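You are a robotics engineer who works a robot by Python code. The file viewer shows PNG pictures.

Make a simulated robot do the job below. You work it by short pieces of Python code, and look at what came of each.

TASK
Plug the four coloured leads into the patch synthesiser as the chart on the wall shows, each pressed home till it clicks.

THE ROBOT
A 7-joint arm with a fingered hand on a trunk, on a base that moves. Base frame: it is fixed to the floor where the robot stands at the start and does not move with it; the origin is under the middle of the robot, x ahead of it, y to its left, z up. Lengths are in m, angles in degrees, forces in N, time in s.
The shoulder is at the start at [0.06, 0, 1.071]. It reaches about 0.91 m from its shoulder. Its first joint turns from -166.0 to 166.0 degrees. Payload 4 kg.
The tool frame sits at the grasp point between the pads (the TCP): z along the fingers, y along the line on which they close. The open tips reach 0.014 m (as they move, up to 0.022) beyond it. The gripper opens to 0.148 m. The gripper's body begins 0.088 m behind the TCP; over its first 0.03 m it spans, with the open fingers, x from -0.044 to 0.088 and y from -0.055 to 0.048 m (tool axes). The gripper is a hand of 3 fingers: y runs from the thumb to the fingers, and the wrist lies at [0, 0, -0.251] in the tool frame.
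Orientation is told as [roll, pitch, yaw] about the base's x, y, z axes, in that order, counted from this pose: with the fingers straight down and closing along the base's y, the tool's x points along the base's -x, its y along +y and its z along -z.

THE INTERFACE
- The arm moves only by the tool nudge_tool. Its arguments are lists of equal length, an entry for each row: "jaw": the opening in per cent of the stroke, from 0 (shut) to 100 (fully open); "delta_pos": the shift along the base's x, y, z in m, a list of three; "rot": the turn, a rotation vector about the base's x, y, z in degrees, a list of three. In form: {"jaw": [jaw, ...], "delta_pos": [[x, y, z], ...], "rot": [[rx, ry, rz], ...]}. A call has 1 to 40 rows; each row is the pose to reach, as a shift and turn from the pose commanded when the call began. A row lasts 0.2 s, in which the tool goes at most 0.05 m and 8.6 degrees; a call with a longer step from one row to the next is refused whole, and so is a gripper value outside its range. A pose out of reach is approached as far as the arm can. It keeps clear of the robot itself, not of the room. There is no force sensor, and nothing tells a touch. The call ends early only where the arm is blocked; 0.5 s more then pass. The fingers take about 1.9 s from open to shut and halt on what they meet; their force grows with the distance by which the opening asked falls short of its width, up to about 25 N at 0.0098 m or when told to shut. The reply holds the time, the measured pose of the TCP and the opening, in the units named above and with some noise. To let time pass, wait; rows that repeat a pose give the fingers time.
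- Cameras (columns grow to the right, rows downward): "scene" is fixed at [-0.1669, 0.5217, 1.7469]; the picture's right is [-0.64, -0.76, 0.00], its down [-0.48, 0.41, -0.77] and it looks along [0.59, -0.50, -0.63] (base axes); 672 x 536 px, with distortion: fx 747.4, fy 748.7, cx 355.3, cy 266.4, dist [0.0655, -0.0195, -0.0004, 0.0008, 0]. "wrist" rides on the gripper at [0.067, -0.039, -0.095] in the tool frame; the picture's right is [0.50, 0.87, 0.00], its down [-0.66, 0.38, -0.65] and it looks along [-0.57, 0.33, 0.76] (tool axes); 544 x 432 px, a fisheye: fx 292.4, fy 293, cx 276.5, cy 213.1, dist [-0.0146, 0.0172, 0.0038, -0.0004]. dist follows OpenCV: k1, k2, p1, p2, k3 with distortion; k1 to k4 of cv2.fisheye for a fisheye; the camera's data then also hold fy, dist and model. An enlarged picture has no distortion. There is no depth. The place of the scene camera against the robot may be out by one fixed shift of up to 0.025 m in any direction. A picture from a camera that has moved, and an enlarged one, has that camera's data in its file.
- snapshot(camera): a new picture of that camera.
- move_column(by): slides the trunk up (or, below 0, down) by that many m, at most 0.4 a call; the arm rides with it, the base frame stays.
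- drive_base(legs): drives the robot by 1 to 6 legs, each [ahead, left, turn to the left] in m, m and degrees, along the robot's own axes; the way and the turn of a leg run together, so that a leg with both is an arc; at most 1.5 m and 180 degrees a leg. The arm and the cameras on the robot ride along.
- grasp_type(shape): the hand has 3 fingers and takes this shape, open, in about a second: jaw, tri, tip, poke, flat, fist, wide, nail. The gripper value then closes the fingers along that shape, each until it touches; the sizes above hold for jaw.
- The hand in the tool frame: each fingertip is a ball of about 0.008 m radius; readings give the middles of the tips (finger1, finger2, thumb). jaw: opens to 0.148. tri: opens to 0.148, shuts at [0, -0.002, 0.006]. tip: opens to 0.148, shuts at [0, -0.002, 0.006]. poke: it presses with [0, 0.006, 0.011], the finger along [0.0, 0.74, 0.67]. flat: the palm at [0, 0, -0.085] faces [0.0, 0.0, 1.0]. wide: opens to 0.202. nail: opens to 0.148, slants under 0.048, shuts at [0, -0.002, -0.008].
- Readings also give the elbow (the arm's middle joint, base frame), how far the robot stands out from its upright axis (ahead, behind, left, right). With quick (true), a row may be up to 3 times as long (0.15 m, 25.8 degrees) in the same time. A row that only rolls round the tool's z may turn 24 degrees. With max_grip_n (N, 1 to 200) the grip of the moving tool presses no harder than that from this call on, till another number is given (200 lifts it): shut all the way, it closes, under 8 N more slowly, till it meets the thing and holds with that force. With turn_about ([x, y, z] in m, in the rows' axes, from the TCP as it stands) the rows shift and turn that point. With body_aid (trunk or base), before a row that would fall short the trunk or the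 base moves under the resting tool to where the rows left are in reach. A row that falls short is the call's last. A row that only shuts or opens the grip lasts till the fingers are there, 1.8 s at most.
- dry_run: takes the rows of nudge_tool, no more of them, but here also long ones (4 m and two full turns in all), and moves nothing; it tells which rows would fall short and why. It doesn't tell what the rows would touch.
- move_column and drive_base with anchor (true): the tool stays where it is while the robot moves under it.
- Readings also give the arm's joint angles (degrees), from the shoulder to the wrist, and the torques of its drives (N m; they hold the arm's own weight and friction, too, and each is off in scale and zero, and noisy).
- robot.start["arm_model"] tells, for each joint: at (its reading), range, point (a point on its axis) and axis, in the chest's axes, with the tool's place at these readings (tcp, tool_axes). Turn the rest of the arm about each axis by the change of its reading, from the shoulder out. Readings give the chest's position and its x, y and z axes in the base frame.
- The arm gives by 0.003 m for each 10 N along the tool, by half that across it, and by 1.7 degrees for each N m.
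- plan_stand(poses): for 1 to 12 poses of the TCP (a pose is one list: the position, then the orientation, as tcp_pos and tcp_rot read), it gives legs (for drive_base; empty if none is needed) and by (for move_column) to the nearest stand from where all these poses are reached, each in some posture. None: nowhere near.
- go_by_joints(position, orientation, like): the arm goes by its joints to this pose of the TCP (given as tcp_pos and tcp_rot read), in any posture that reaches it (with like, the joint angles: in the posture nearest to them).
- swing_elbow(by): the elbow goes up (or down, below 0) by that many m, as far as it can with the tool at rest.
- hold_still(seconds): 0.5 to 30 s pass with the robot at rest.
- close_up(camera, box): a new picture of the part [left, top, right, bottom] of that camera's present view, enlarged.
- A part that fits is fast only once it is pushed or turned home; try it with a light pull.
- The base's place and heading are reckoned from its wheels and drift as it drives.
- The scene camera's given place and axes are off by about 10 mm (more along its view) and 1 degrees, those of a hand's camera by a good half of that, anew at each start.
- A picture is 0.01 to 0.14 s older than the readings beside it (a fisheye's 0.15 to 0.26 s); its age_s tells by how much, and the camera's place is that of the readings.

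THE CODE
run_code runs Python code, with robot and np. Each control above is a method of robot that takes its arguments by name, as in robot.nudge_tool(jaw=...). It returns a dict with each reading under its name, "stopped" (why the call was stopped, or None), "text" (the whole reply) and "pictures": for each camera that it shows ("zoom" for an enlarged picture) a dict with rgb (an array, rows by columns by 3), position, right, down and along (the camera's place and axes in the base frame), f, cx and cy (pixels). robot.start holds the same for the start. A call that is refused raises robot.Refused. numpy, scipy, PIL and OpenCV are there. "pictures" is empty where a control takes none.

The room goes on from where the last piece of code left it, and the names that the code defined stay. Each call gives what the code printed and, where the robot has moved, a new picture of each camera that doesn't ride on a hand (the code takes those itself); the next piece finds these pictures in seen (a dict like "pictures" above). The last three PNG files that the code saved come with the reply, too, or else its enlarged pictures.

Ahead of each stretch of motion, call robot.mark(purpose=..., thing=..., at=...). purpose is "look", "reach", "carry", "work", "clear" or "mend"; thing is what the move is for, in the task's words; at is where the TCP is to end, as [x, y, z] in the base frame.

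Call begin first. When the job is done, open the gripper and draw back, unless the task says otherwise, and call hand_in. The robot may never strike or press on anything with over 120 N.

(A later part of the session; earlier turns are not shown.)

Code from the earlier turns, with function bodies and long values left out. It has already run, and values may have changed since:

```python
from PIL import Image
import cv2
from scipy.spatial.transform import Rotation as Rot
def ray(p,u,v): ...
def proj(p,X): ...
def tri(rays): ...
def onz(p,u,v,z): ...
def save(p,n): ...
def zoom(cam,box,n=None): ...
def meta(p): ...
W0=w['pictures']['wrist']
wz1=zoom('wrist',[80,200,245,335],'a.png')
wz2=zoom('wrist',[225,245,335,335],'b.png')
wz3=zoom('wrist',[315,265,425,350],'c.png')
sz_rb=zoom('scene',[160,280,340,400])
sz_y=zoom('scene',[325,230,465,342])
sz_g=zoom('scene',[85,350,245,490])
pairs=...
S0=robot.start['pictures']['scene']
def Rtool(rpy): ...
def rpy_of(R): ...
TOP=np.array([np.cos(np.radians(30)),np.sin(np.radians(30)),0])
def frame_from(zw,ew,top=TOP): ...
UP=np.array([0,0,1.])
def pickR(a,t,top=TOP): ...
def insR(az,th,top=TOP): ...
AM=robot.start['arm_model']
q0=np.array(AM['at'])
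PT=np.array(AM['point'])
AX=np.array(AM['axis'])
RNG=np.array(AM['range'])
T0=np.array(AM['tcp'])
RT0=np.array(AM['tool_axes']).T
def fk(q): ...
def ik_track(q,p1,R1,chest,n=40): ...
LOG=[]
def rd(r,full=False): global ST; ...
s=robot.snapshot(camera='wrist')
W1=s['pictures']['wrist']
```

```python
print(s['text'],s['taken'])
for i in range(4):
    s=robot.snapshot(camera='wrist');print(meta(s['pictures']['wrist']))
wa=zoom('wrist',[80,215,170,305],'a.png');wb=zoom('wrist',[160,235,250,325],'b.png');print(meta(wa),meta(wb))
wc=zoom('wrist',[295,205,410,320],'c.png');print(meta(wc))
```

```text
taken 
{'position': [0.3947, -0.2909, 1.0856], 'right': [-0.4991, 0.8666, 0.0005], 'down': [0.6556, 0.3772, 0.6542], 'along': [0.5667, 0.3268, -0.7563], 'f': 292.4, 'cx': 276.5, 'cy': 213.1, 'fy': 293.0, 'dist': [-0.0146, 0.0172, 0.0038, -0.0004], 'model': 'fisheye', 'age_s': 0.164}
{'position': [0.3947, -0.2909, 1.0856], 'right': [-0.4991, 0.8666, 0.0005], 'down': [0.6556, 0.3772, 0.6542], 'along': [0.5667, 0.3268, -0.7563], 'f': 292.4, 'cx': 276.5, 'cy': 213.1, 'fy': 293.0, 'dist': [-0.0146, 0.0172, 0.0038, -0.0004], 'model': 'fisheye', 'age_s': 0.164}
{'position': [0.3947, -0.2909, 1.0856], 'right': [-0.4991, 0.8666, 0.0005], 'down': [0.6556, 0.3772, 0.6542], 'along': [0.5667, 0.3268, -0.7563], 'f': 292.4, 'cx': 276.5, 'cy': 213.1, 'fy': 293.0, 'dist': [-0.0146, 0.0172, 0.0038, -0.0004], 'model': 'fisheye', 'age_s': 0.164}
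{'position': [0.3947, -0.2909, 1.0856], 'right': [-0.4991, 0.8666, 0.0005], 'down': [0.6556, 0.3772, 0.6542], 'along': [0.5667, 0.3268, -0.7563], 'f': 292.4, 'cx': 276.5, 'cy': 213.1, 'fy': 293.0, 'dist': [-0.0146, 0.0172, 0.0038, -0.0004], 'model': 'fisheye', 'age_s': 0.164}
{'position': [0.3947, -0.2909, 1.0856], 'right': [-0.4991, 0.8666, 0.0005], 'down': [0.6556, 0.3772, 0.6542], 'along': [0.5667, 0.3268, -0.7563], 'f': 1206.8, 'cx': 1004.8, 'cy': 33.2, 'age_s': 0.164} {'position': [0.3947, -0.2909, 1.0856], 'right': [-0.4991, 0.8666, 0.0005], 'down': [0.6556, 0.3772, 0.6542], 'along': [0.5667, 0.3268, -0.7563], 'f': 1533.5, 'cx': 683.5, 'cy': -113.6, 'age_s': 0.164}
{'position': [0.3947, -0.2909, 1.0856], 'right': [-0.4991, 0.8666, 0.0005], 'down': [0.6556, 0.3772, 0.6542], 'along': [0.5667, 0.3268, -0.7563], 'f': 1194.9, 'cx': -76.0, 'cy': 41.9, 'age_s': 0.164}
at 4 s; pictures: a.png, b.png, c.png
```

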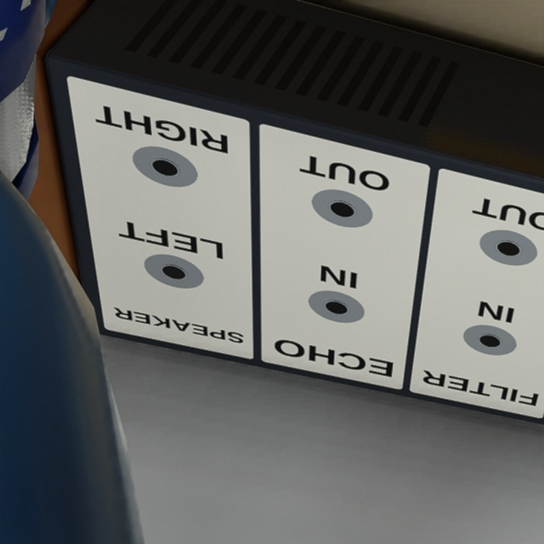

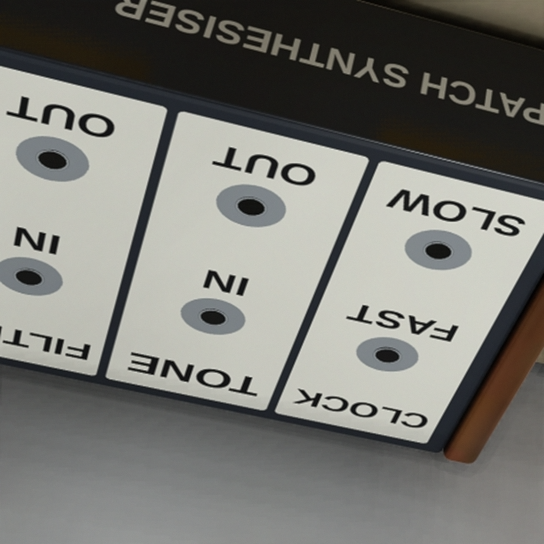

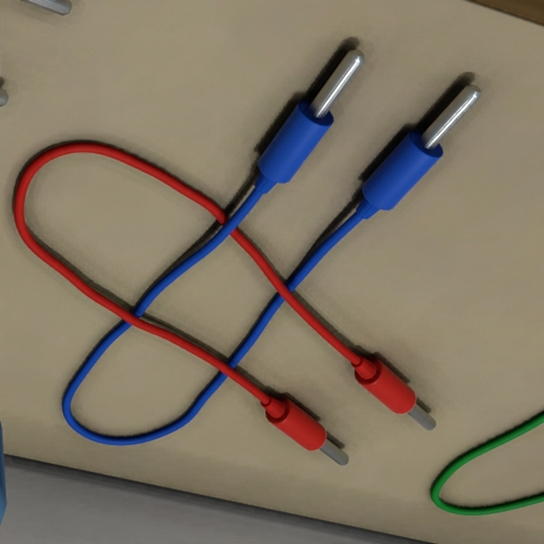

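```python
from scipy.optimize import least_squares
from scipy.ndimage import map_coordinates, gaussian_filter
def samp(img,uv):
    if img.ndim==2: return map_coordinates(img,[uv[...,1],uv[...,0]],order=1,mode='nearest')
    return np.stack([map_coordinates(img[...,c],[uv[...,1],uv[...,0]],order=1,mode='nearest') for c in range(3)],-1)
def ring(p,u,v,z=0.835,dbg=False):
    g=gaussian_filter(p['rgb'].astype(float).mean(2),0.7)
    C=onz(p,u,v,z)
    ang=np.linspace(0,2*np.pi,72,endpoint=False);rr=np.linspace(0.0065,0.0125,61)
    for it in range(3):
        X=C+np.stack([np.cos(ang)[:,None]*rr,np.sin(ang)[:,None]*rr,0*ang[:,None]*rr],-1)
        I=samp(g,proj(p,X.reshape(-1,3))).reshape(len(ang),-1)
        G=np.gradient(I,axis=1);k=G[:,2:-2].argmax(1)+2;i=np.arange(len(ang))
        den=G[i,k-1]-2*G[i,k]+G[i,k+1];off=np.clip(0.5*(G[i,k-1]-G[i,k+1])/np.where(abs(den)<1e-9,-1e-9,den),-1,1)
        r=rr[k]+off*(rr[1]-rr[0]);P=np.stack([r*np.cos(ang),r*np.sin(ang)],1)
        f=least_squares(lambda x:np.linalg.norm(P-x[:2],axis=1)-x[2],[0,0,np.median(r)],loss='cauchy',f_scale=0.00015)
        C=C+np.r_[f.x[:2],0]
    return proj(p,C)[0],f.x[2],np.mean(abs(f.fun)<0.0003)
SK=['B1','F1','B2','F2','B3','F3','B4','F4','B5','F5']
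OBS=[]  # (kind,stand,pic,name,u,v)
def addring(kind,stand,p,name,u,v):
    uv,r,q=ring(p,u,v);print(kind,stand,name,uv.round(2),round(r,5),round(q,2))
    if q>0.6: OBS.append((kind,stand,{k:x for k,x in p.items() if k!='rgb'},name,uv[0],uv[1]))
for n,(k,(p,u,v,q,s_,t)) in zip(SK,pairs.items()):
    addring('s',1,p,n,u,v);addring('w',0,q,n,s_,t)
for n,(u,v) in {'F5':(165,167),'B5':(174,271),'F4':(342,208),'B4':(336,307),'F3':(508,247),'B3':(490,340)}.items(): addring('w',1,wa,n,u,v)
for n,(u,v) in {'F3':(52,159),'F2':(251,206),'B2':(212,316),'F1':(438,250),'B1':(387,355)}.items(): addring('w',1,wb,n,u,v)
for k in ['y1tip','y2tip','b1tip','b2tip','r1tip','r2tip','g1tip','g2tip']:
    p,u,v,q,s_,t=pairs[k];OBS.append(('s',1,p,k,u,v));OBS.append(('w',0,q,k,s_,t))
for k,(u,v) in {'b1tip':(359,53),'b2tip':(476,89),'r1tip':(346,462),'r2tip':(434,427)}.items(): OBS.append(('w',1,wc,k,u,v))
def camR(p):
    M=np.stack([p['right'],p['down'],p['along']],1).astype(float);U,_,V=np.linalg.svd(M);return U@V
def corr(p,kind,x,stand=1):
    R=camR(p);o=np.array(p['position'],float)
    c=x[:6] if kind=='s' else x[6:12]
    o=o+R@c[:3];R=R@Rot.from_rotvec(c[3:]).as_matrix()
    if stand==0:
        Rz=Rot.from_rotvec([0,0,x[14]]).as_matrix();o=Rz@o+np.r_[x[12:14],0];R=Rz@R
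    q=dict(p);q.update(position=o,right=R[:,0],down=R[:,1],along=R[:,2]);return q
TIPS=['y1tip','y2tip','b1tip','b2tip','r1tip','r2tip','g1tip','g2tip']
def pts(x):
    cx,cy,cz,yaw,dc,dr=x[15:21];e1=np.array([np.cos(yaw),np.sin(yaw),0]);e2=np.array([np.sin(yaw),-np.cos(yaw),0]);D={}
    for n in SK: D[n]=np.array([cx,cy,cz])+e2*dc*(int(n[1])-3)+e1*dr*(0.5 if n[0]=='B' else -0.5)
    for i,n in enumerate(TIPS): D[n]=np.r_[x[22+2*i:24+2*i],x[21]]
    return D
def resid(x):
    D=pts(x);r=[]
    for kind,stand,p,n,u,v in OBS:
        q=corr(p,kind,x,stand);o,d=ray(q,u,v);w_=D[n]-o;L=np.linalg.norm(w_);e=np.cross(w_,d)
        sg=(0.0008 if 'tip' in n else 0.00015)
        if kind=='w': sg=np.hypot(sg,0.0002)
        r+=list(e/sg)
    r+=list(x[:3]/0.018)+list(x[3:6]/np.radians(0.7))+list(x[6:9]/0.004)+list(x[9:12]/np.radians(0.45))+list(x[12:14]/0.004)+[x[14]/np.radians(0.4)]
    return np.array(r)
XC=np.zeros(38);XC[15:22]=[0.787,-0.27,0.836,0.12,0.053,0.058,0.783]
XC[22:]=[0.634,-0.117,0.588,-0.121,0.558,-0.023,0.55,0.025,0.762,0.16,0.718,0.174,0.516,0.236,0.519,0.284]
def solve():
    global XC,PTS
    f=least_squares(resid,XC,x_scale=1e-3,loss='soft_l1',f_scale=2);XC=f.x;PTS=pts(XC)
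    sd=np.sqrt(np.diag(np.linalg.inv(f.jac.T@f.jac)))
    print('rms',np.sqrt(np.mean(f.fun**2)).round(2),'\nscene',XC[:3],np.degrees(XC[3:6]),'\nwrist',XC[6:9],np.degrees(XC[9:12]),'sd',sd[6:9],np.degrees(sd[9:12]),'\nbase',XC[12:15],'\ngrid',XC[15:22],'sd',sd[15:22])
    return f
f=solve();print(PTS)
```

```text
s 1 B1 [160.29 290.6 ] 0.00974 0.93
w 0 B1 [371.27 364.15] 0.00902 0.64
s 1 F1 [238.46 336.  ] 0.00972 0.94
w 0 F1 [382.49 330.4 ] 0.00905 0.67
s 1 B2 [231.73 244.73] 0.00973 0.89
w 0 B2 [307.25 351.63] 0.00903 0.61
s 1 F2 [309.75 288.32] 0.0097 0.97
w 0 F2 [314.96 316.49] 0.00904 0.76
s 1 B3 [300.4  200.77] 0.00971 0.97
w 0 B3 [240.69 338.7 ] 0.00903 0.64
s 1 F3 [378.26 242.6 ] 0.00975 0.9
w 0 F3 [244.39 301.86] 0.009 0.67
s 1 B4 [366.41 158.56] 0.00975 0.93
w 0 B4 [171.13 325.19] 0.00903 0.64
s 1 F4 [444.07 198.68] 0.00977 0.96
w 0 F4 [170.6  286.65] 0.00897 0.65
s 1 B5 [429.89 117.9 ] 0.00974 0.85
w 0 B5 [ 98.89 311.14] 0.00884 0.49
s 1 F5 [507.37 156.39] 0.00978 0.92
w 0 F5 [ 93.38 270.73] 0.00897 0.74
w 1 F5 [164.9 166.5] 0.00894 1.0
w 1 B5 [173.57 271.1 ] 0.00895 0.93
w 1 F4 [341.92 208.31] 0.00896 1.0
w 1 B4 [336.13 306.52] 0.00897 0.99
w 1 F3 [508.08 247.46] 0.00897 0.97
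w 1 B3 [489.49 339.79] 0.00897 0.99
w 1 F3 [ 52.14 158.74] 0.009 1.0
w 1 F2 [250.7  205.62] 0.00902 1.0
w 1 B2 [212.6  316.18] 0.00903 0.96
w 1 F1 [437.86 249.78] 0.00903 1.0
w 1 B1 [386.93 354.04] 0.00902 1.0
rms 0.34 
scene [0.0204 0.0051 0.0283] [-0.4545 -0.7816  0.2581] 
wrist [ 0.0009  0.001  -0.0003] [ 0.2049 -0.5585  0.0504] sd [0.004  0.004  0.0039] [0.1369 0.2595 0.2904] 
base [-0.0022 -0.0008 -0.0038] 
grid [ 0.7925 -0.2751  0.8206  0.1358  0.054   0.0579  0.7728] sd [0.0057 0.0049 0.0044 0.0068 0.0005 0.0006 0.0047]
{'B1': array([ 0.8065, -0.1642,  0.8206]), 'F1': array([ 0.7492, -0.1721,  0.8206]), 'B2': array([ 0.8139, -0.2177,  0.8206]), 'F2': array([ 0.7565, -0.2255,  0.8206]), 'B3': array([ 0.8212, -0.2712,  0.8206]), 'F3': array([ 0.7638, -0.279 ,  0.8206]), 'B4': array([ 0.8285, -0.3246,  0.8206]), 'F4': array([ 0.7711, -0.3324,  0.8206]), 'B5': array([ 0.8358, -0.3781,  0.8206]), 'F5': array([ 0.7784, -0.3859,  0.8206]), 'y1tip': array([ 0.6381, -0.1195,  0.7728]), 'y2tip': array([ 0.5915, -0.1238,  0.7728]), 'b1tip': array([ 0.5591, -0.0248,  0.7728]), 'b2tip': array([0.551 , 0.0231, 0.7728]), 'r1tip': array([0.7632, 0.1555, 0.7728]), 'r2tip': array([0.7187, 0.1692, 0.7728]), 'g1tip': array([0.5156, 0.2315, 0.7728]), 'g2tip': array([0.5179, 0.278 , 0.7728])}
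at 4 s; pictures: none, as the robot has not moved
```

```python
def C(p):
    kind='s' if np.linalg.norm(np.array(p['position'])-S0['position'])<0.01 else 'w'
    return corr(p,kind,XC)
def colscore(img,col):
    I=img.astype(float)+4;r,g,b=I[...,0],I[...,1],I[...,2];s=r+g+b
    if col=='r': v=(r-np.maximum(g,b)*1.0)/s;lo,hi=0.15,0.42
    if col=='g': v=(g-np.maximum(r,b))/s;lo,hi=0.03,0.22
    if col=='b': v=(b-g)/s;lo,hi=0.17,0.3
    if col=='y': v=(np.minimum(r,g*1.35)-b)/s;lo,hi=0.2,0.45
    return np.clip((v-lo)/(hi-lo),0,1)
DIM=dict(rp=0.0032,Lp=0.030,Rh=0.0072,Lh=0.032)
def unit(v): v=np.array(v,float);return v/np.linalg.norm(v)
def contour(T,a,o,dim):
    rp,Lp,Rh,Lh=dim['rp'],dim['Lp'],dim['Rh'],dim['Lh']
    out=[]
    def fr(Xc):
        v=unit(Xc-o);n=unit(np.cross(a,v));m=np.cross(n,a);return v,n,m   # m: away from the camera
    for s in np.linspace(Lp+0.002,Lp+Lh-0.002,14):
        Xc=T-a*s;v,n,m=fr(Xc)
        for sg in(1,-1): out.append((Xc+sg*Rh*n,sg*n,0))
    for s,sgn in ((Lp,1),(Lp+Lh,-1)):
        Xc=T-a*s;v,n,m=fr(Xc);k=np.sign((a@v)*sgn)
        for ph in np.radians([38,46,54,62,70,-38,-46,-54,-62,-70]):
            d=-k*m*np.cos(ph)+n*np.sin(ph);tg=np.cross(a,d);nn=unit(np.cross(tg,v))
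            if nn@(d+sgn*a)<0: nn=-nn
            out.append((Xc+Rh*d,nn,1))
    for s in np.linspace(rp+0.0005,Lp-0.002,14):
        Xc=T-a*s;v,n,m=fr(Xc)
        for sg in(1,-1): out.append((Xc+sg*rp*n,sg*n,2))
    Xc=T-a*rp;v,n,m=fr(Xc);e=unit(a-v*(a@v))
    for ph in np.radians(np.linspace(-75,75,11)):
        d=e*np.cos(ph)+n*np.sin(ph);out.append((Xc+rp*d,d,3))
    return np.array([x[0] for x in out]),np.array([x[1] for x in out]),np.array([x[2] for x in out])
def edges(p,col,T,a,dim,L,usepin=True):
    X,N,K=contour(T,a,p['position'],dim)
    if '_cs'+col not in p: p['_cs'+col]=gaussian_filter(colscore(p['rgb'],col),0.8);p['_g']=gaussian_filter(p['rgb'].astype(float),(0.8,0.8,0))
    ts=np.linspace(-L,L,41);uv=proj(p,(X[:,None]+N[:,None]*ts[None,:,None]).reshape(-1,3)).reshape(len(X),-1,2)
    cs=samp(p['_cs'+col],uv);I=samp(p['_g'],uv);H,Wd=p['rgb'].shape[:2]
    E=[];ok=[]
    for i in range(len(X)):
        good=(uv[i].min()>1 and uv[i,:,0].max()<Wd-2 and uv[i,:,1].max()<H-2)
        G=np.linalg.norm(np.gradient(I[i],axis=0),axis=1)
        if K[i]<2:
            G=-np.gradient(cs[i]);good&=cs[i,:6].mean()>0.6 and cs[i,-6:].mean()<0.4
            k=int(np.argmin(abs(cs[i]-0.5)-G))
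        else:
            good&=usepin and cs[i].max()<0.5
            k=int(np.argmax(G*np.exp(-0.5*(ts/(L*0.8))**2)));good&=G[k]*40/(2*L)*0.0003>4
        E.append(uv[i,k]);ok.append(good)
    return np.array(E),np.array(ok),K
def fitplug(views,col,T,a,z=None,usepin=True,freedim=False,Ls=(0.004,0.002,0.001,0.0007),prior=0.02,verbose=True):
    T=np.array(T,float);a=unit(a);dim=dict(DIM);Tp=T.copy()
    for L in Ls:
        ED=[edges(p,col,T,a,dim,L,usepin and L<=0.0021) for p in views]
        RY=[np.array([ray(p,*e)[1] for e in E]) for p,(E,ok,K) in zip(views,ED)]
        b1=unit(np.cross(a,UP if abs(a[2])<0.9 else [1,0,0]));b2=np.cross(a,b1)
        def un(x):
            TT=T+x[:3];aa=unit(a+b1*x[3]/0.04+b2*x[4]/0.04);d=dict(dim)
            if z is not None: TT[2]=z;aa[2]=0;aa=unit(aa)
            if freedim:
                for j,k in enumerate(d): d[k]+=x[5+j]
            return TT,aa,d
        def rs(x):
            TT,aa,d=un(x);r=[]
            for p,(E,ok,K),D in zip(views,ED,RY):
                X,N,_=contour(TT,aa,p['position'],d);W_=X-p['position'];e=D*np.sum(W_*D,1)[:,None]-W_
                r+=list(np.sum(e*N,1)[ok]/0.00015)
            return np.r_[r,(TT-Tp)/prior,x/0.02]
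        f=least_squares(rs,np.zeros(9 if freedim else 5),loss='cauchy',f_scale=max(1,L/0.0008),x_scale=1e-3,max_nfev=15)
        T,a,dim=un(f.x)
    if verbose: print(col,'T',T.round(4),'a',a.round(4),'n',[[int((ok&(K==k)).sum()) for k in range(4)] for E,ok,K in ED],'medres',np.median(abs(f.fun)).round(2),{k:round(v,5) for k,v in dim.items()} if freedim else '')
    return T,a
def overlay(p,T,a,extra=()):
    im=p['rgb'].copy();X,N,K=contour(np.array(T),np.array(a),p['position'],DIM)
    for u,v in proj(p,X):
        if abs(u)<5000 and abs(v)<5000: cv2.circle(im,(int(round(u)),int(round(v))),1,(255,0,255),-1)
    for X in extra:
        u,v=proj(p,X)[0];cv2.drawMarker(im,(int(round(u)),int(round(v))),(0,255,255),cv2.MARKER_CROSS,9,1)
    return im
def camnow(cam): return C(robot.snapshot(camera=cam)['pictures'][cam])
def zat(cam,X,half,p=None):
    p=p or camnow(cam);u,v=proj(p,X)[0];H,Wd=p['rgb'].shape[:2]
    h=max(half/np.linalg.norm(X-p['position'])*p['f'],(56 if cam=='scene' else 45))
    hv=h*(0.8 if cam=='scene' else 1)
    u=np.clip(u,h,Wd-h);v=np.clip(v,hv,H-hv)
    return C(zoom(cam,[u-h,v-hv,u+h,v+hv]))
def show(ims,n='o.png'):
    H=max(i.shape[0] for i in ims);Image.fromarray(np.hstack([np.pad(i,((0,H-i.shape[0]),(0,0),(0,0))) for i in ims])).save(n)
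PL={}
A0={'y1':[-0.08,1,0],'y2':[-0.08,1,0],'r1':[0.31,0.95,0],'r2':[0.31,0.95,0],'b1':[-1,-0.2,0],'b2':[-1,-0.17,0],'g1':[-1,0.06,0],'g2':[-1,0.06,0]}
ims=[]
for n,a in A0.items():
    a=unit(a);T=PTS[n+'tip']+a*0.001;ps=zat('scene',T-a*0.03,0.05)
    T,a=fitplug([ps],n[0],T,a,z=XC[21],freedim=True);PL[n]=(T,a)
    if n in('r1','y2','b1','g1'): ims.append(overlay(ps,T,a))
show(ims[:2],'a.png');show(ims[2:],'b.png')
```

```text
y T [ 0.6382 -0.1186  0.7728] a [-0.0983  0.9952  0.    ] n [[28, 18, 27, 11]] medres 0.43 {'rp': np.float64(0.00233), 'Lp': np.float64(0.0306), 'Rh': np.float64(0.00717), 'Lh': np.float64(0.03095)}
y T [ 0.5918 -0.1227  0.7728] a [-0.0972  0.9953  0.    ] n [[28, 20, 27, 11]] medres 0.59 {'rp': np.float64(0.00236), 'Lp': np.float64(0.03071), 'Rh': np.float64(0.00714), 'Lh': np.float64(0.03092)}
r T [0.7635 0.156  0.7728] a [0.2975 0.9547 0.    ] n [[27, 17, 28, 11]] medres 0.26 {'rp': np.float64(0.00267), 'Lp': np.float64(0.03015), 'Rh': np.float64(0.00715), 'Lh': np.float64(0.03147)}
r T [0.7191 0.1699 0.7728] a [0.3012 0.9536 0.    ] n [[27, 14, 28, 11]] medres 0.2 {'rp': np.float64(0.00267), 'Lp': np.float64(0.03015), 'Rh': np.float64(0.00715), 'Lh': np.float64(0.0314)}
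b T [ 0.559  -0.023   0.7728] a [-0.9865 -0.1636  0.    ] n [[27, 18, 27, 11]] medres 0.71 {'rp': np.float64(0.00217), 'Lp': np.float64(0.03012), 'Rh': np.float64(0.00641), 'Lh': np.float64(0.03167)}
b T [0.5507 0.024  0.7728] a [-0.9907 -0.1359  0.    ] n [[26, 17, 27, 11]] medres 0.78 {'rp': np.float64(0.00211), 'Lp': np.float64(0.03006), 'Rh': np.float64(0.00633), 'Lh': np.float64(0.03161)}
g T [0.5156 0.2325 0.7728] a [-0.9981  0.0621  0.    ] n [[28, 20, 26, 10]] medres 0.61 {'rp': np.float64(0.00211), 'Lp': np.float64(0.03014), 'Rh': np.float64(0.00694), 'Lh': np.float64(0.03098)}
g T [0.5177 0.2793 0.7728] a [-0.998   0.0639  0.    ] n [[26, 20, 27, 11]] medres 0.74 {'rp': np.float64(0.00212), 'Lp': np.float64(0.02972), 'Rh': np.float64(0.00693), 'Lh': np.float64(0.03121)}
at 4 s; pictures: a.png, b.png
```

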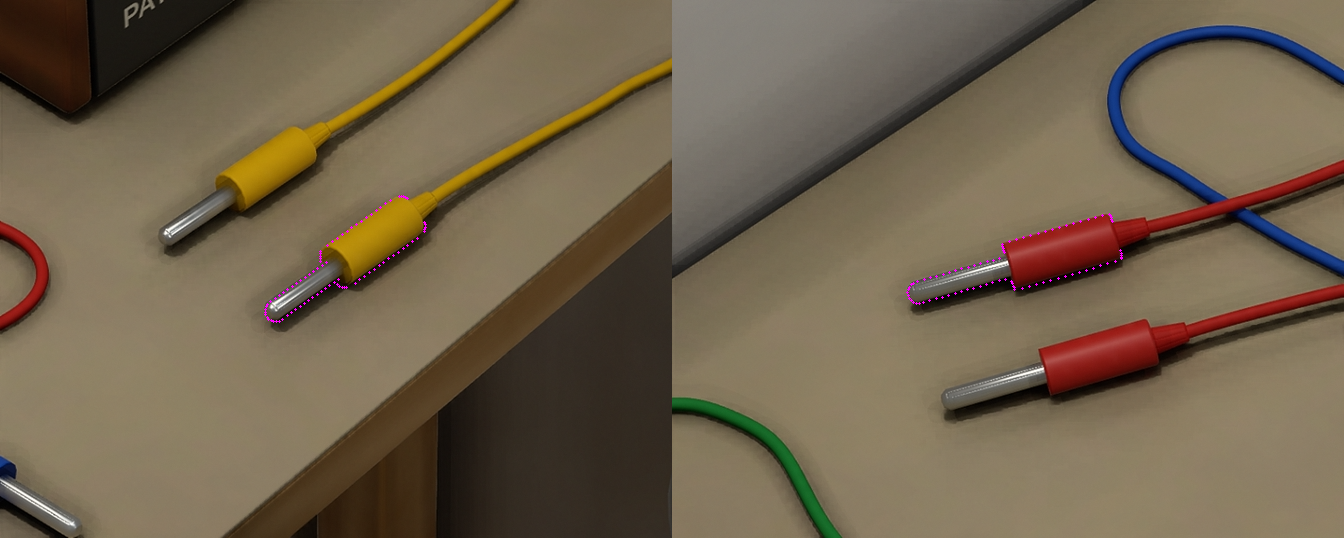

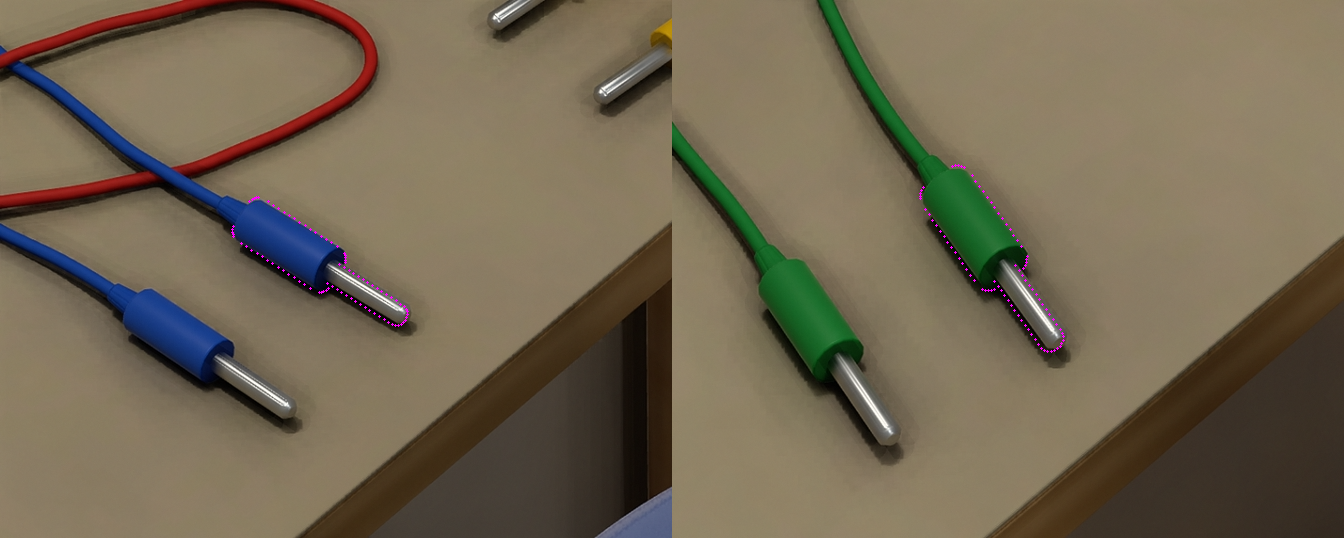

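```python
DIM=dict(rp=0.003,Lp=0.030,Rh=0.007,Lh=0.031)
from scipy.spatial.transform import Slerp
from scipy.interpolate import PchipInterpolator
RCT=np.diag([-1.,1,-1]).T@Rot.from_euler('z',-0.046,degrees=True).as_matrix()@camR(W0)   # camera axes in tool
PCT=np.array([0.0671,-0.0388,-0.0946])
def toolpose(raw=None):
    raw=raw or robot.snapshot(camera='wrist')['pictures']['wrist']
    R=camR(raw)@RCT.T;return np.array(raw['position'])-R@PCT,R
CP,CR=toolpose();JAW=100.;print(CP,rpy_of(CR))
def rows(wps,v=0.04,wdeg=7.0,minrows=2,ease=True):
    P=[CP]+[np.array(w[0],float) for w in wps];Rs=[CR]+[w[1] for w in wps];J=[JAW]+[w[2] for w in wps]
    sp=[(w[3] if len(w)>3 else v) for w in wps]
    d=[max(np.linalg.norm(P[i+1]-P[i])/sp[i],np.degrees(Rot.from_matrix(Rs[i+1]@Rs[i].T).magnitude())/wdeg,abs(J[i+1]-J[i])/10,0.5) for i in range(len(wps))]
    t=np.r_[0,np.cumsum(d)];pi=PchipInterpolator(t,np.array(P));sl=Slerp(t,Rot.from_matrix(Rs))
    n=max(minrows,int(np.ceil(t[-1])))
    while True:
        u=np.linspace(0,1,n+1)
        if ease and n>3:
            wv=np.minimum(1,np.minimum(np.arange(n)+1,n-np.arange(n))/2.5);u=np.r_[0,np.cumsum(wv)]/wv.sum()
        ts=np.clip(u*t[-1],0,t[-1]);pp=pi(ts);rr=sl(ts)
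        if np.linalg.norm(np.diff(pp,axis=0),axis=1).max()<0.049 and np.degrees((rr[1:]*rr[:-1].inv()).magnitude()).max()<8.4 and np.diff(ts).max()<1.15: break
        n+=1
    return dict(jaw=[float(x) for x in np.interp(ts[1:],t,J)],delta_pos=(pp[1:]-CP).tolist(),rot=np.degrees((rr[1:]*Rot.from_matrix(CR).inv()).as_rotvec()).tolist())
def go(wps,dry=False,kw={},**k):
    global CP,CR,JAW
    a=rows(wps,**k)
    if dry: print(len(a['jaw']),robot.dry_run(**a)['text']);return
    r=rd(robot.nudge_tool(**a,**kw));CP=np.array(wps[-1][0],float);CR=wps[-1][1];JAW=wps[-1][2]
    p,R=toolpose();LOG.append((p,R,r));print('rows',len(a['jaw']),'err mm',((p-CP)*1000).round(1),'deg',np.degrees(Rot.from_matrix(R@CR.T).as_rotvec()).round(2),'tq',r['joint torques'],'chest',r['chest position'])
    if r['stopped'] or np.linalg.norm(p-CP)>0.01: print(r['text'])
    return r
def pickpose(T,a,t,s=0.050,h=0.001,r=0.0173):
    R=pickR(a,t);Q=T-a*s+UP*h
    return Q-R@(-TOP*r/2+np.array([0,0,0.006])),R
T,a=PL['r1'];Pp,Rp=pickpose(T,a,45)
pre=Pp+UP*0.05-a*0.015
go([(pre,Rp,20)],dry=True)
robot.mark(purpose='reach',thing='red lead, first plug',at=Pp.tolist())
go([(pre,Rp,20)])
W2=camnow('wrist');show([overlay(W2,T,a),zat('scene',pre,0.1)['rgb']],'a.png')
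```

```text
[ 0.4618 -0.2521  0.991 ] [ 0.0156  0.0394 -0.0628]
13 every row is in reach
fingertips at the last pose, as now bent (base frame): [[0.766, 0.155, 0.887], [0.807, 0.051, 0.8], [0.672, 0.093, 0.8]]
t 6.6 stop None tcp [0.7472, 0.0959, 0.8319] [26.0, 37.9, -68.7] w 0.0318 q [-8.5, 37.2, -17.4, 111.5, 76.8, 56.0, -77.0] tips [[0.0193, 0.0097, 0.005], [-0.0185, 0.0113, 0.0051], [-0.0003, -0.0236, 0.0055]]
rows 13 err mm [ 3.3  0.9 -1.2] deg [ 0.03  0.57 -0.19] tq [0.57, -14.25, -1.04, -4.05, 0.51, 0.51, 0.05] chest [0.2062, -0.0305, 1.0122]
at 7 s; pictures: scene, a.png
```

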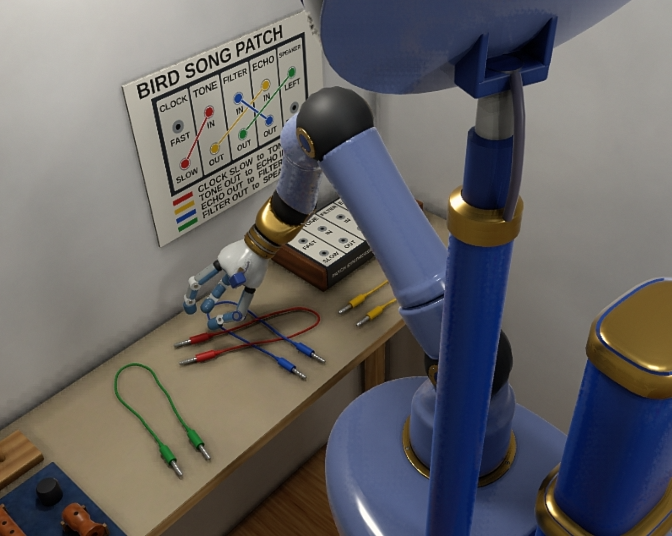

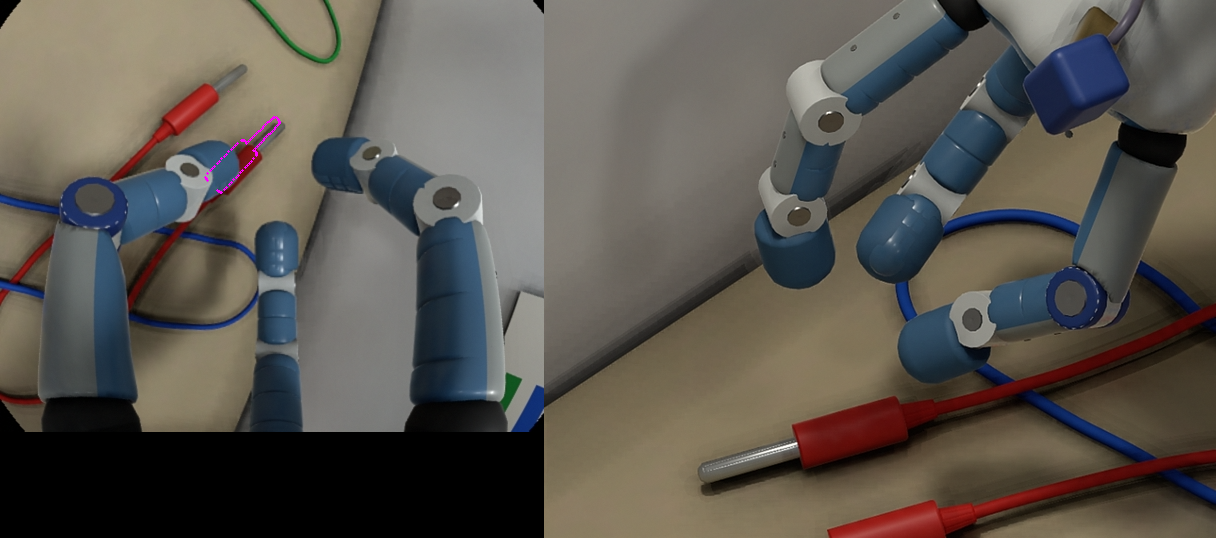

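```python
print('cmd',CP,rpy_of(CR),'cam-derived',toolpose()[0],rpy_of(toolpose()[1]))
def strip(p): return {k:x for k,x in p.items() if k!='rgb' and not k.startswith('_')}
def rawz(cam,X,half):
    p=camnow(cam);u,v=proj(p,X)[0];H,Wd=p['rgb'].shape[:2]
    h=max(half/np.linalg.norm(X-p['position'])*p['f'],(56 if cam=='scene' else 45));hv=h*(0.8 if cam=='scene' else 1)
    u=np.clip(u,h,Wd-h);v=np.clip(v,hv,H-hv)
    return zoom(cam,[u-h,v-hv,u+h,v+hv])
OBS=[o for o in OBS if 'tip' not in o[3]]
SC=0.0455
def addplug(kind,stand,raw,n,Ls=(0.005,0.004,0.002,0.001)):
    q=corr(raw,kind,XC,stand);T,a=PL[n]
    T,a=fitplug([q],n[0],T,a,z=T[2],usepin=False,Ls=Ls)
    u,v=proj(q,T-a*SC)[0];OBS.append((kind,stand,strip(raw),n+'tip',u,v));return overlay(q,T,a)
ims=[]
for n in PL:
    addplug('s',1,{'y':sz_y,'r':sz_rb,'b':sz_rb,'g':sz_g}[n[0]],n)
for n in ['y1','y2']: addplug('w',0,wz1,n)
for n in ['b1','b2','r2']: addplug('w',0,wz2,n)
for n in ['g1','g2']: addplug('w',0,wz3,n)
for n in ['b1','b2','r1','r2']: im=addplug('w',1,wc,n)
ims.append(im)
wr2=rawz('wrist',PL['r2'][0]-PL['r2'][1]*0.035,0.045);ims.append(addplug('w',1,wr2,'r2',Ls=(0.007,0.005,0.003,0.002,0.001)))
show(ims,'a.png')
for i,n in enumerate(TIPS): XC[22+2*i:24+2*i]=(PL[n[:2]][0]-PL[n[:2]][1]*SC)[:2]
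def resid(x):
    D=pts(x);r=[]
    for kind,stand,p,n,u,v in OBS:
        q=corr(p,kind,x,stand);o,d=ray(q,u,v);w_=D[n]-o;e=np.cross(w_,d)
        sg=(0.0004 if 'tip' in n else 0.00015)
        if kind=='w': sg=np.hypot(sg,0.0002)
        r+=list(e/sg)
    r+=list(x[:3]/0.018)+list(x[3:6]/np.radians(0.7))+list(x[6:9]/0.004)+list(x[9:12]/np.radians(0.45))+list(x[12:14]/0.004)+[x[14]/np.radians(0.4)]
    return np.array(r)
f=solve()
zt_=zoom('wrist',[150,90,400,340]);ptool,Rtl=toolpose()
tipsW=ptool+np.array(ST['fingertips'])@Rtl.T
im=zt_['rgb'].copy()
for X in tipsW:
    q=C(zt_);u,v=proj(q,X)[0];cv2.circle(im,(int(u),int(v)),int(0.008*q['f']/np.linalg.norm(X-q['position'])),(255,0,255),1)
zs_=zat('scene',ptool,0.05);im2=zs_['rgb'].copy()
for X in tipsW:
    u,v=proj(zs_,X)[0];cv2.circle(im2,(int(u),int(v)),int(0.008*zs_['f']/np.linalg.norm(X-zs_['position'])),(255,0,255),1)
show([im,im2],'b.png')
```

```text
cmd [0.7447 0.0957 0.8342] [ 26.5651  37.7612 -68.078 ] cam-derived [0.748  0.0966 0.833 ] [ 25.9058  37.9962 -68.6774]
y T [ 0.6394 -0.1192  0.7728] a [-0.0763  0.9971  0.    ] n [[28, 20, 0, 0]] medres 0.71 
y T [ 0.593  -0.1233  0.7728] a [-0.0758  0.9971  0.    ] n [[28, 20, 0, 0]] medres 0.65 
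r T [0.7634 0.1557 0.7728] a [0.2964 0.9551 0.    ] n [[28, 13, 0, 0]] medres 0.64 
r T [0.7185 0.1697 0.7728] a [0.2923 0.9563 0.    ] n [[28, 14, 0, 0]] medres 1.03 
b T [ 0.5596 -0.0221  0.7728] a [-0.9899 -0.1418  0.    ] n [[20, 16, 0, 0]] medres 0.63 
b T [0.5515 0.0247 0.7728] a [-0.9931 -0.1172  0.    ] n [[20, 16, 0, 0]] medres 0.83 
g T [0.5157 0.2317 0.7728] a [-0.999   0.0446  0.    ] n [[28, 20, 0, 0]] medres 0.41 
g T [0.5177 0.2784 0.7728] a [-0.9991  0.043   0.    ] n [[28, 20, 0, 0]] medres 0.35 
y T [ 0.6382 -0.1201  0.7728] a [-0.0888  0.996   0.    ] n [[28, 9, 0, 0]] medres 1.02 
y T [ 0.5918 -0.124   0.7728] a [-0.0885  0.9961  0.    ] n [[28, 11, 0, 0]] medres 1.14 
b T [ 0.5596 -0.0249  0.7728] a [-0.9804 -0.1973  0.    ] n [[14, 14, 0, 0]] medres 0.21 
b T [0.5508 0.0221 0.7728] a [-0.9879 -0.1549  0.    ] n [[15, 10, 0, 0]] medres 0.07 
r T [0.7205 0.168  0.7728] a [0.3394 0.9406 0.    ] n [[28, 20, 0, 0]] medres 0.92 
g T [0.5156 0.2297 0.7728] a [-0.9995  0.0318  0.    ] n [[28, 20, 0, 0]] medres 0.58 
g T [0.5176 0.2763 0.7728] a [-0.9994  0.0349  0.    ] n [[28, 20, 0, 0]] medres 0.56 
b T [ 0.5604 -0.0273  0.7728] a [-0.9611 -0.2762  0.    ] n [[16, 15, 0, 0]] medres 0.85 
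b T [0.5516 0.0208 0.7728] a [-0.9771 -0.2129  0.    ] n [[22, 16, 0, 0]] medres 1.07 
r T [0.7634 0.1548 0.7728] a [0.3111 0.9504 0.    ] n [[28, 20, 0, 0]] medres 0.68 
r T [0.7208 0.1689 0.7728] a [0.3419 0.9397 0.    ] n [[28, 20, 0, 0]] medres 0.7 
r T [0.7248 0.1702 0.7728] a [0.3101 0.9507 0.    ] n [[28, 20, 0, 0]] medres 1.14 
rms 0.34 
scene [0.021  0.0019 0.0303] [-0.4356 -0.783   0.4482] 
wrist [-0.0015  0.0022 -0.0003] [ 0.0428 -0.6589  0.1572] sd [0.0025 0.0023 0.0039] [0.113  0.209  0.2402] 
base [-0.0027 -0.0001 -0.0042] 
grid [ 0.7939 -0.2774  0.8233  0.1321  0.0538  0.0579  0.7751] sd [0.0024 0.001  0.0041 0.0056 0.0003 0.0005 0.0044]
at 7 s; pictures: a.png, b.png
```

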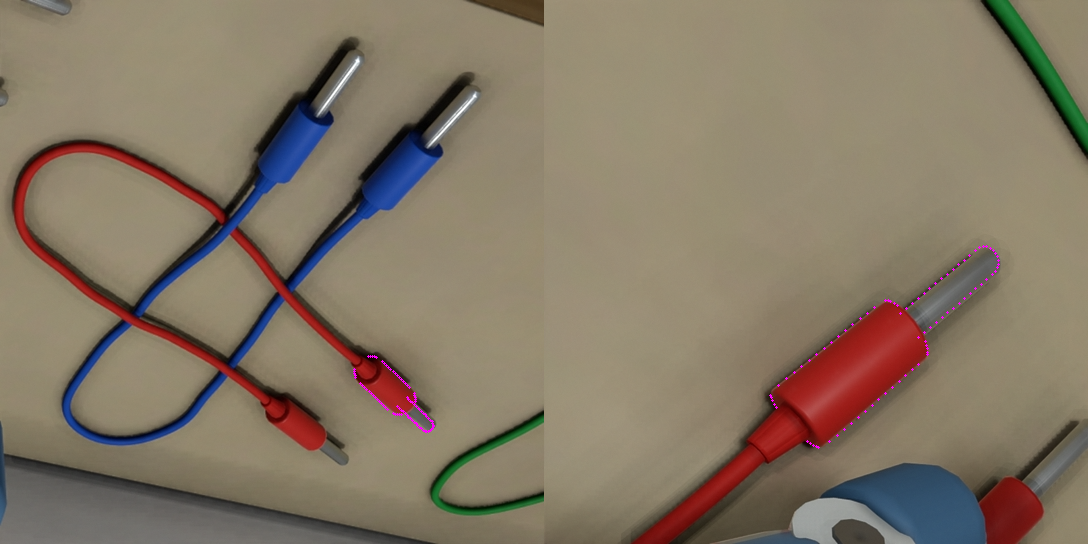

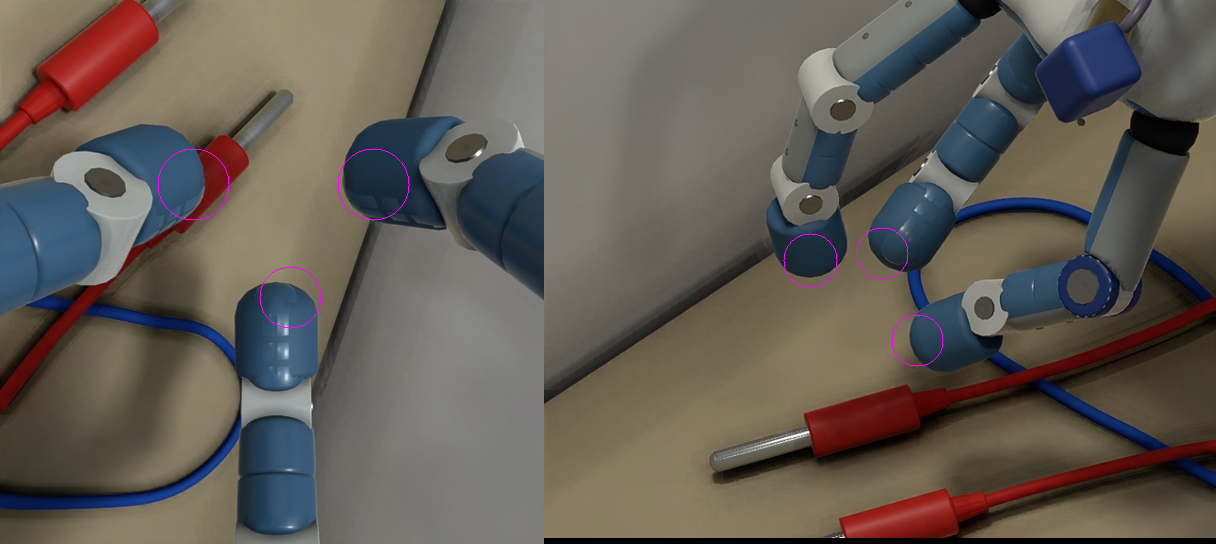

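```python
def colscore(img,col):
    I=img.astype(float)+4;r,g,b=I[...,0],I[...,1],I[...,2];s=r+g+b
    if col=='r': v=(r-np.maximum(g,b)*1.0)/s;lo,hi=0.15,0.42
    if col=='g': v=(g-np.maximum(r,b))/s;lo,hi=0.03,0.22
    if col=='b': v=(b-g)/s;lo,hi=0.12,0.24
    if col=='y': v=(np.minimum(r,g*1.35)-b)/s;lo,hi=0.2,0.45
    return np.clip((v-lo)/(hi-lo),0,1)
for n in PL:
    T,a=PL[n];T=PTS[n+'tip']+a*SC
    PL[n]=fitplug([C(strip({'y':sz_y,'r':sz_rb,'b':sz_rb,'g':sz_g}[n[0]])|{'rgb':{'y':sz_y,'r':sz_rb,'b':sz_rb,'g':sz_g}[n[0]]['rgb']})],n[0],T,a,z=XC[21],usepin=False,Ls=(0.002,0.001))
def sync():
    global CP,CR
    CP,CR=toolpose()
def tipsview(n='b.png',half=0.05,plug=None):
    ptool,Rtl=toolpose();tipsW=ptool+np.array(ST['fingertips'])@Rtl.T;ims=[]
    for q in (C(zoom('wrist',[170,80,390,300])),zat('scene',ptool,half)):
        im=overlay(q,*plug) if plug is not None else q['rgb'].copy()
        for X in tipsW:
            u,v=proj(q,X)[0];cv2.circle(im,(int(u),int(v)),int(0.008*q['f']/np.linalg.norm(X-q['position'])),(0,255,255),1)
        ims.append(im)
    show(ims,n);print('tipsW',tipsW.round(4).tolist());return tipsW
T,a=PL['r1'];Pp,Rp=pickpose(T,a,45,h=0.006)
sync();go([(Pp,Rp,20)],v=0.015)
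tw=tipsview(plug=(T,a));n_=np.cross(UP,a);print('along,lat,up',np.c_[(tw-T)@a,(tw-T)@n_,(tw-T)[:,2]].round(4))
```

```text
y T [ 0.6417 -0.1215  0.7751] a [-0.0738  0.9973  0.    ] n [[28, 20, 0, 0]] medres 0.78 
y T [ 0.5952 -0.1254  0.7751] a [-0.073   0.9973  0.    ] n [[28, 20, 0, 0]] medres 0.64 
r T [0.767  0.1527 0.7751] a [0.3006 0.9538 0.    ] n [[28, 14, 0, 0]] medres 0.56 
r T [0.722  0.1668 0.7751] a [0.2953 0.9554 0.    ] n [[28, 13, 0, 0]] medres 0.91 
b T [ 0.5623 -0.0263  0.7751] a [-0.9817 -0.1904  0.    ] n [[28, 20, 0, 0]] medres 0.69 
b T [0.5541 0.0207 0.7751] a [-0.9864 -0.1646  0.    ] n [[28, 20, 0, 0]] medres 0.67 
g T [0.5192 0.2292 0.7751] a [-0.9988  0.0483  0.    ] n [[28, 20, 0, 0]] medres 0.35 
g T [0.5214 0.2758 0.7751] a [-0.999   0.0454  0.    ] n [[28, 20, 0, 0]] medres 0.37 
t 7.8 stop None tcp [0.7515, 0.1076, 0.791] [27.0, 37.6, -68.1] w 0.0291 q [-7.6, 42.7, -14.5, 110.9, 82.4, 53.4, -83.6] tips [[0.0203, 0.011, 0.0061], [-0.0197, 0.0114, 0.0057], [-0.0005, -0.0229, 0.0058]]
rows 3 err mm [-1.9  1.8 -0.8] deg [ 0.12 -0.31  0.03] tq [-0.02, -14.81, -1.27, -3.59, 0.49, 0.58, 0.04] chest [0.2061, -0.0305, 1.0122]
tipsW [[0.7562, 0.1284, 0.8028], [0.7683, 0.0988, 0.7787], [0.7307, 0.1103, 0.7781]]
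along,lat,up [[-0.0264  0.003   0.0277]
 [-0.0509 -0.0175  0.0036]
 [-0.0513  0.0218  0.003 ]]
at 8 s; pictures: scene, b.png
```

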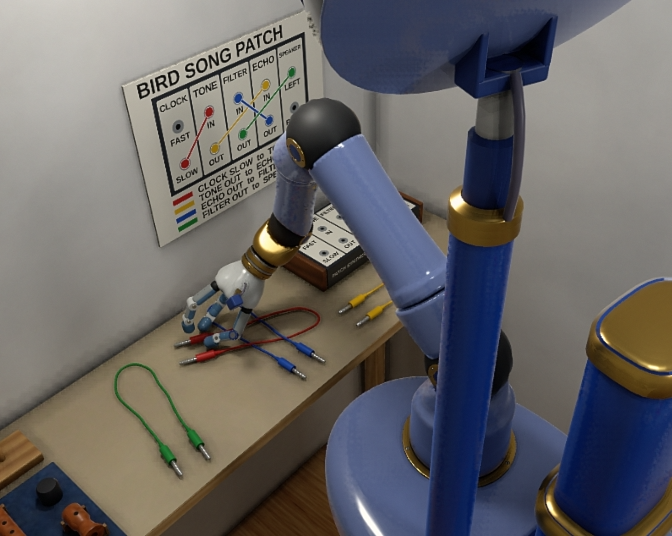

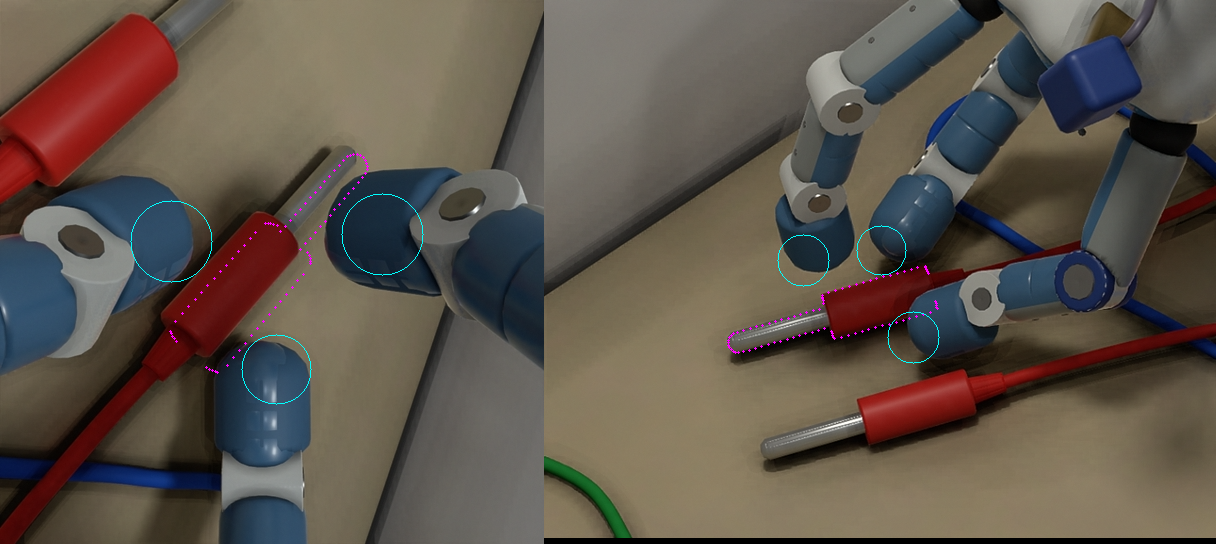

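```python
print('cmd',CP,rpy_of(CR),'cam',toolpose()[0],rpy_of(toolpose()[1]))
qq=np.array(ST['joint angles']);print('fk',fk(qq)[0]+ST['chest position'],rpy_of(fk(qq)[1]))
def moved(p,x):
    q=dict(p);R=Rot.from_rotvec(x[3:6]).as_matrix();c=np.array(p['position'])
    q.update(position=c+x[:3],right=R@p['right'],down=R@p['down'],along=R@p['along']);return q
def locate_by_plugs(views,plugs,Ls=(0.005,0.003,0.0015,0.001)):
    x=np.zeros(6)
    for L in Ls:
        ED=[]
        for p in views:
            for col,(T,a) in plugs:
                q=moved(p,x);E,ok,K=edges(q,col,T,a,DIM,L,False);p.update({k:v for k,v in q.items() if k.startswith('_')})
                ED.append((p,T,a,np.array([ray(p,*e)[1] for e in E]),ok))
        def rs(x):
            R=Rot.from_rotvec(x[3:6]).as_matrix();r=[]
            for p,T,a,D,ok in ED:
                o=p['position']+x[:3];D=D@R.T;X,N,_=contour(T,a,o,DIM);W_=X-o;e=D*np.sum(W_*D,1)[:,None]-W_
                r+=list(np.sum(e*N,1)[ok]/0.0003)
            return np.r_[r,x[:3]/0.002,x[3:]/np.radians(0.3)]
        f=least_squares(rs,x,loss='soft_l1',f_scale=1,x_scale=1e-3);x=f.x
    print('shift mm',(x[:3]*1e3).round(2),'deg',np.degrees(x[3:]).round(2),'med',np.median(abs(f.fun)).round(2),[int(e[4].sum()) for e in ED]);return x
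wv=C(zoom('wrist',[90,30,400,340]))
x=locate_by_plugs([wv],[('r',PL['r1']),('r',PL['r2'])]);wv2=moved(wv,x)
im=overlay(wv2,*PL['r1']);im=overlay(wv2|{'rgb':im},*PL['r2'])
wfull=moved(C(zoom('wrist',[40,60,500,300])),x)
sv=zat('scene',toolpose()[0]-a*0.015,0.04)
show([im,wfull['rgb']],'a.png');save(sv,'b.png')
```

```text
cmd [0.7525 0.1068 0.7915] [ 26.5651  37.7612 -68.261 ] cam [0.7506 0.1085 0.7907] [ 26.9903  37.7555 -67.9745]
fk [0.7518 0.1075 0.7924] [ 27.0453  37.6492 -67.915 ]
shift mm [ 0.92 -2.34  5.46] deg [-0.09  0.02  0.36] med 0.52 [46, 46]
at 8 s; pictures: a.png, b.png
```

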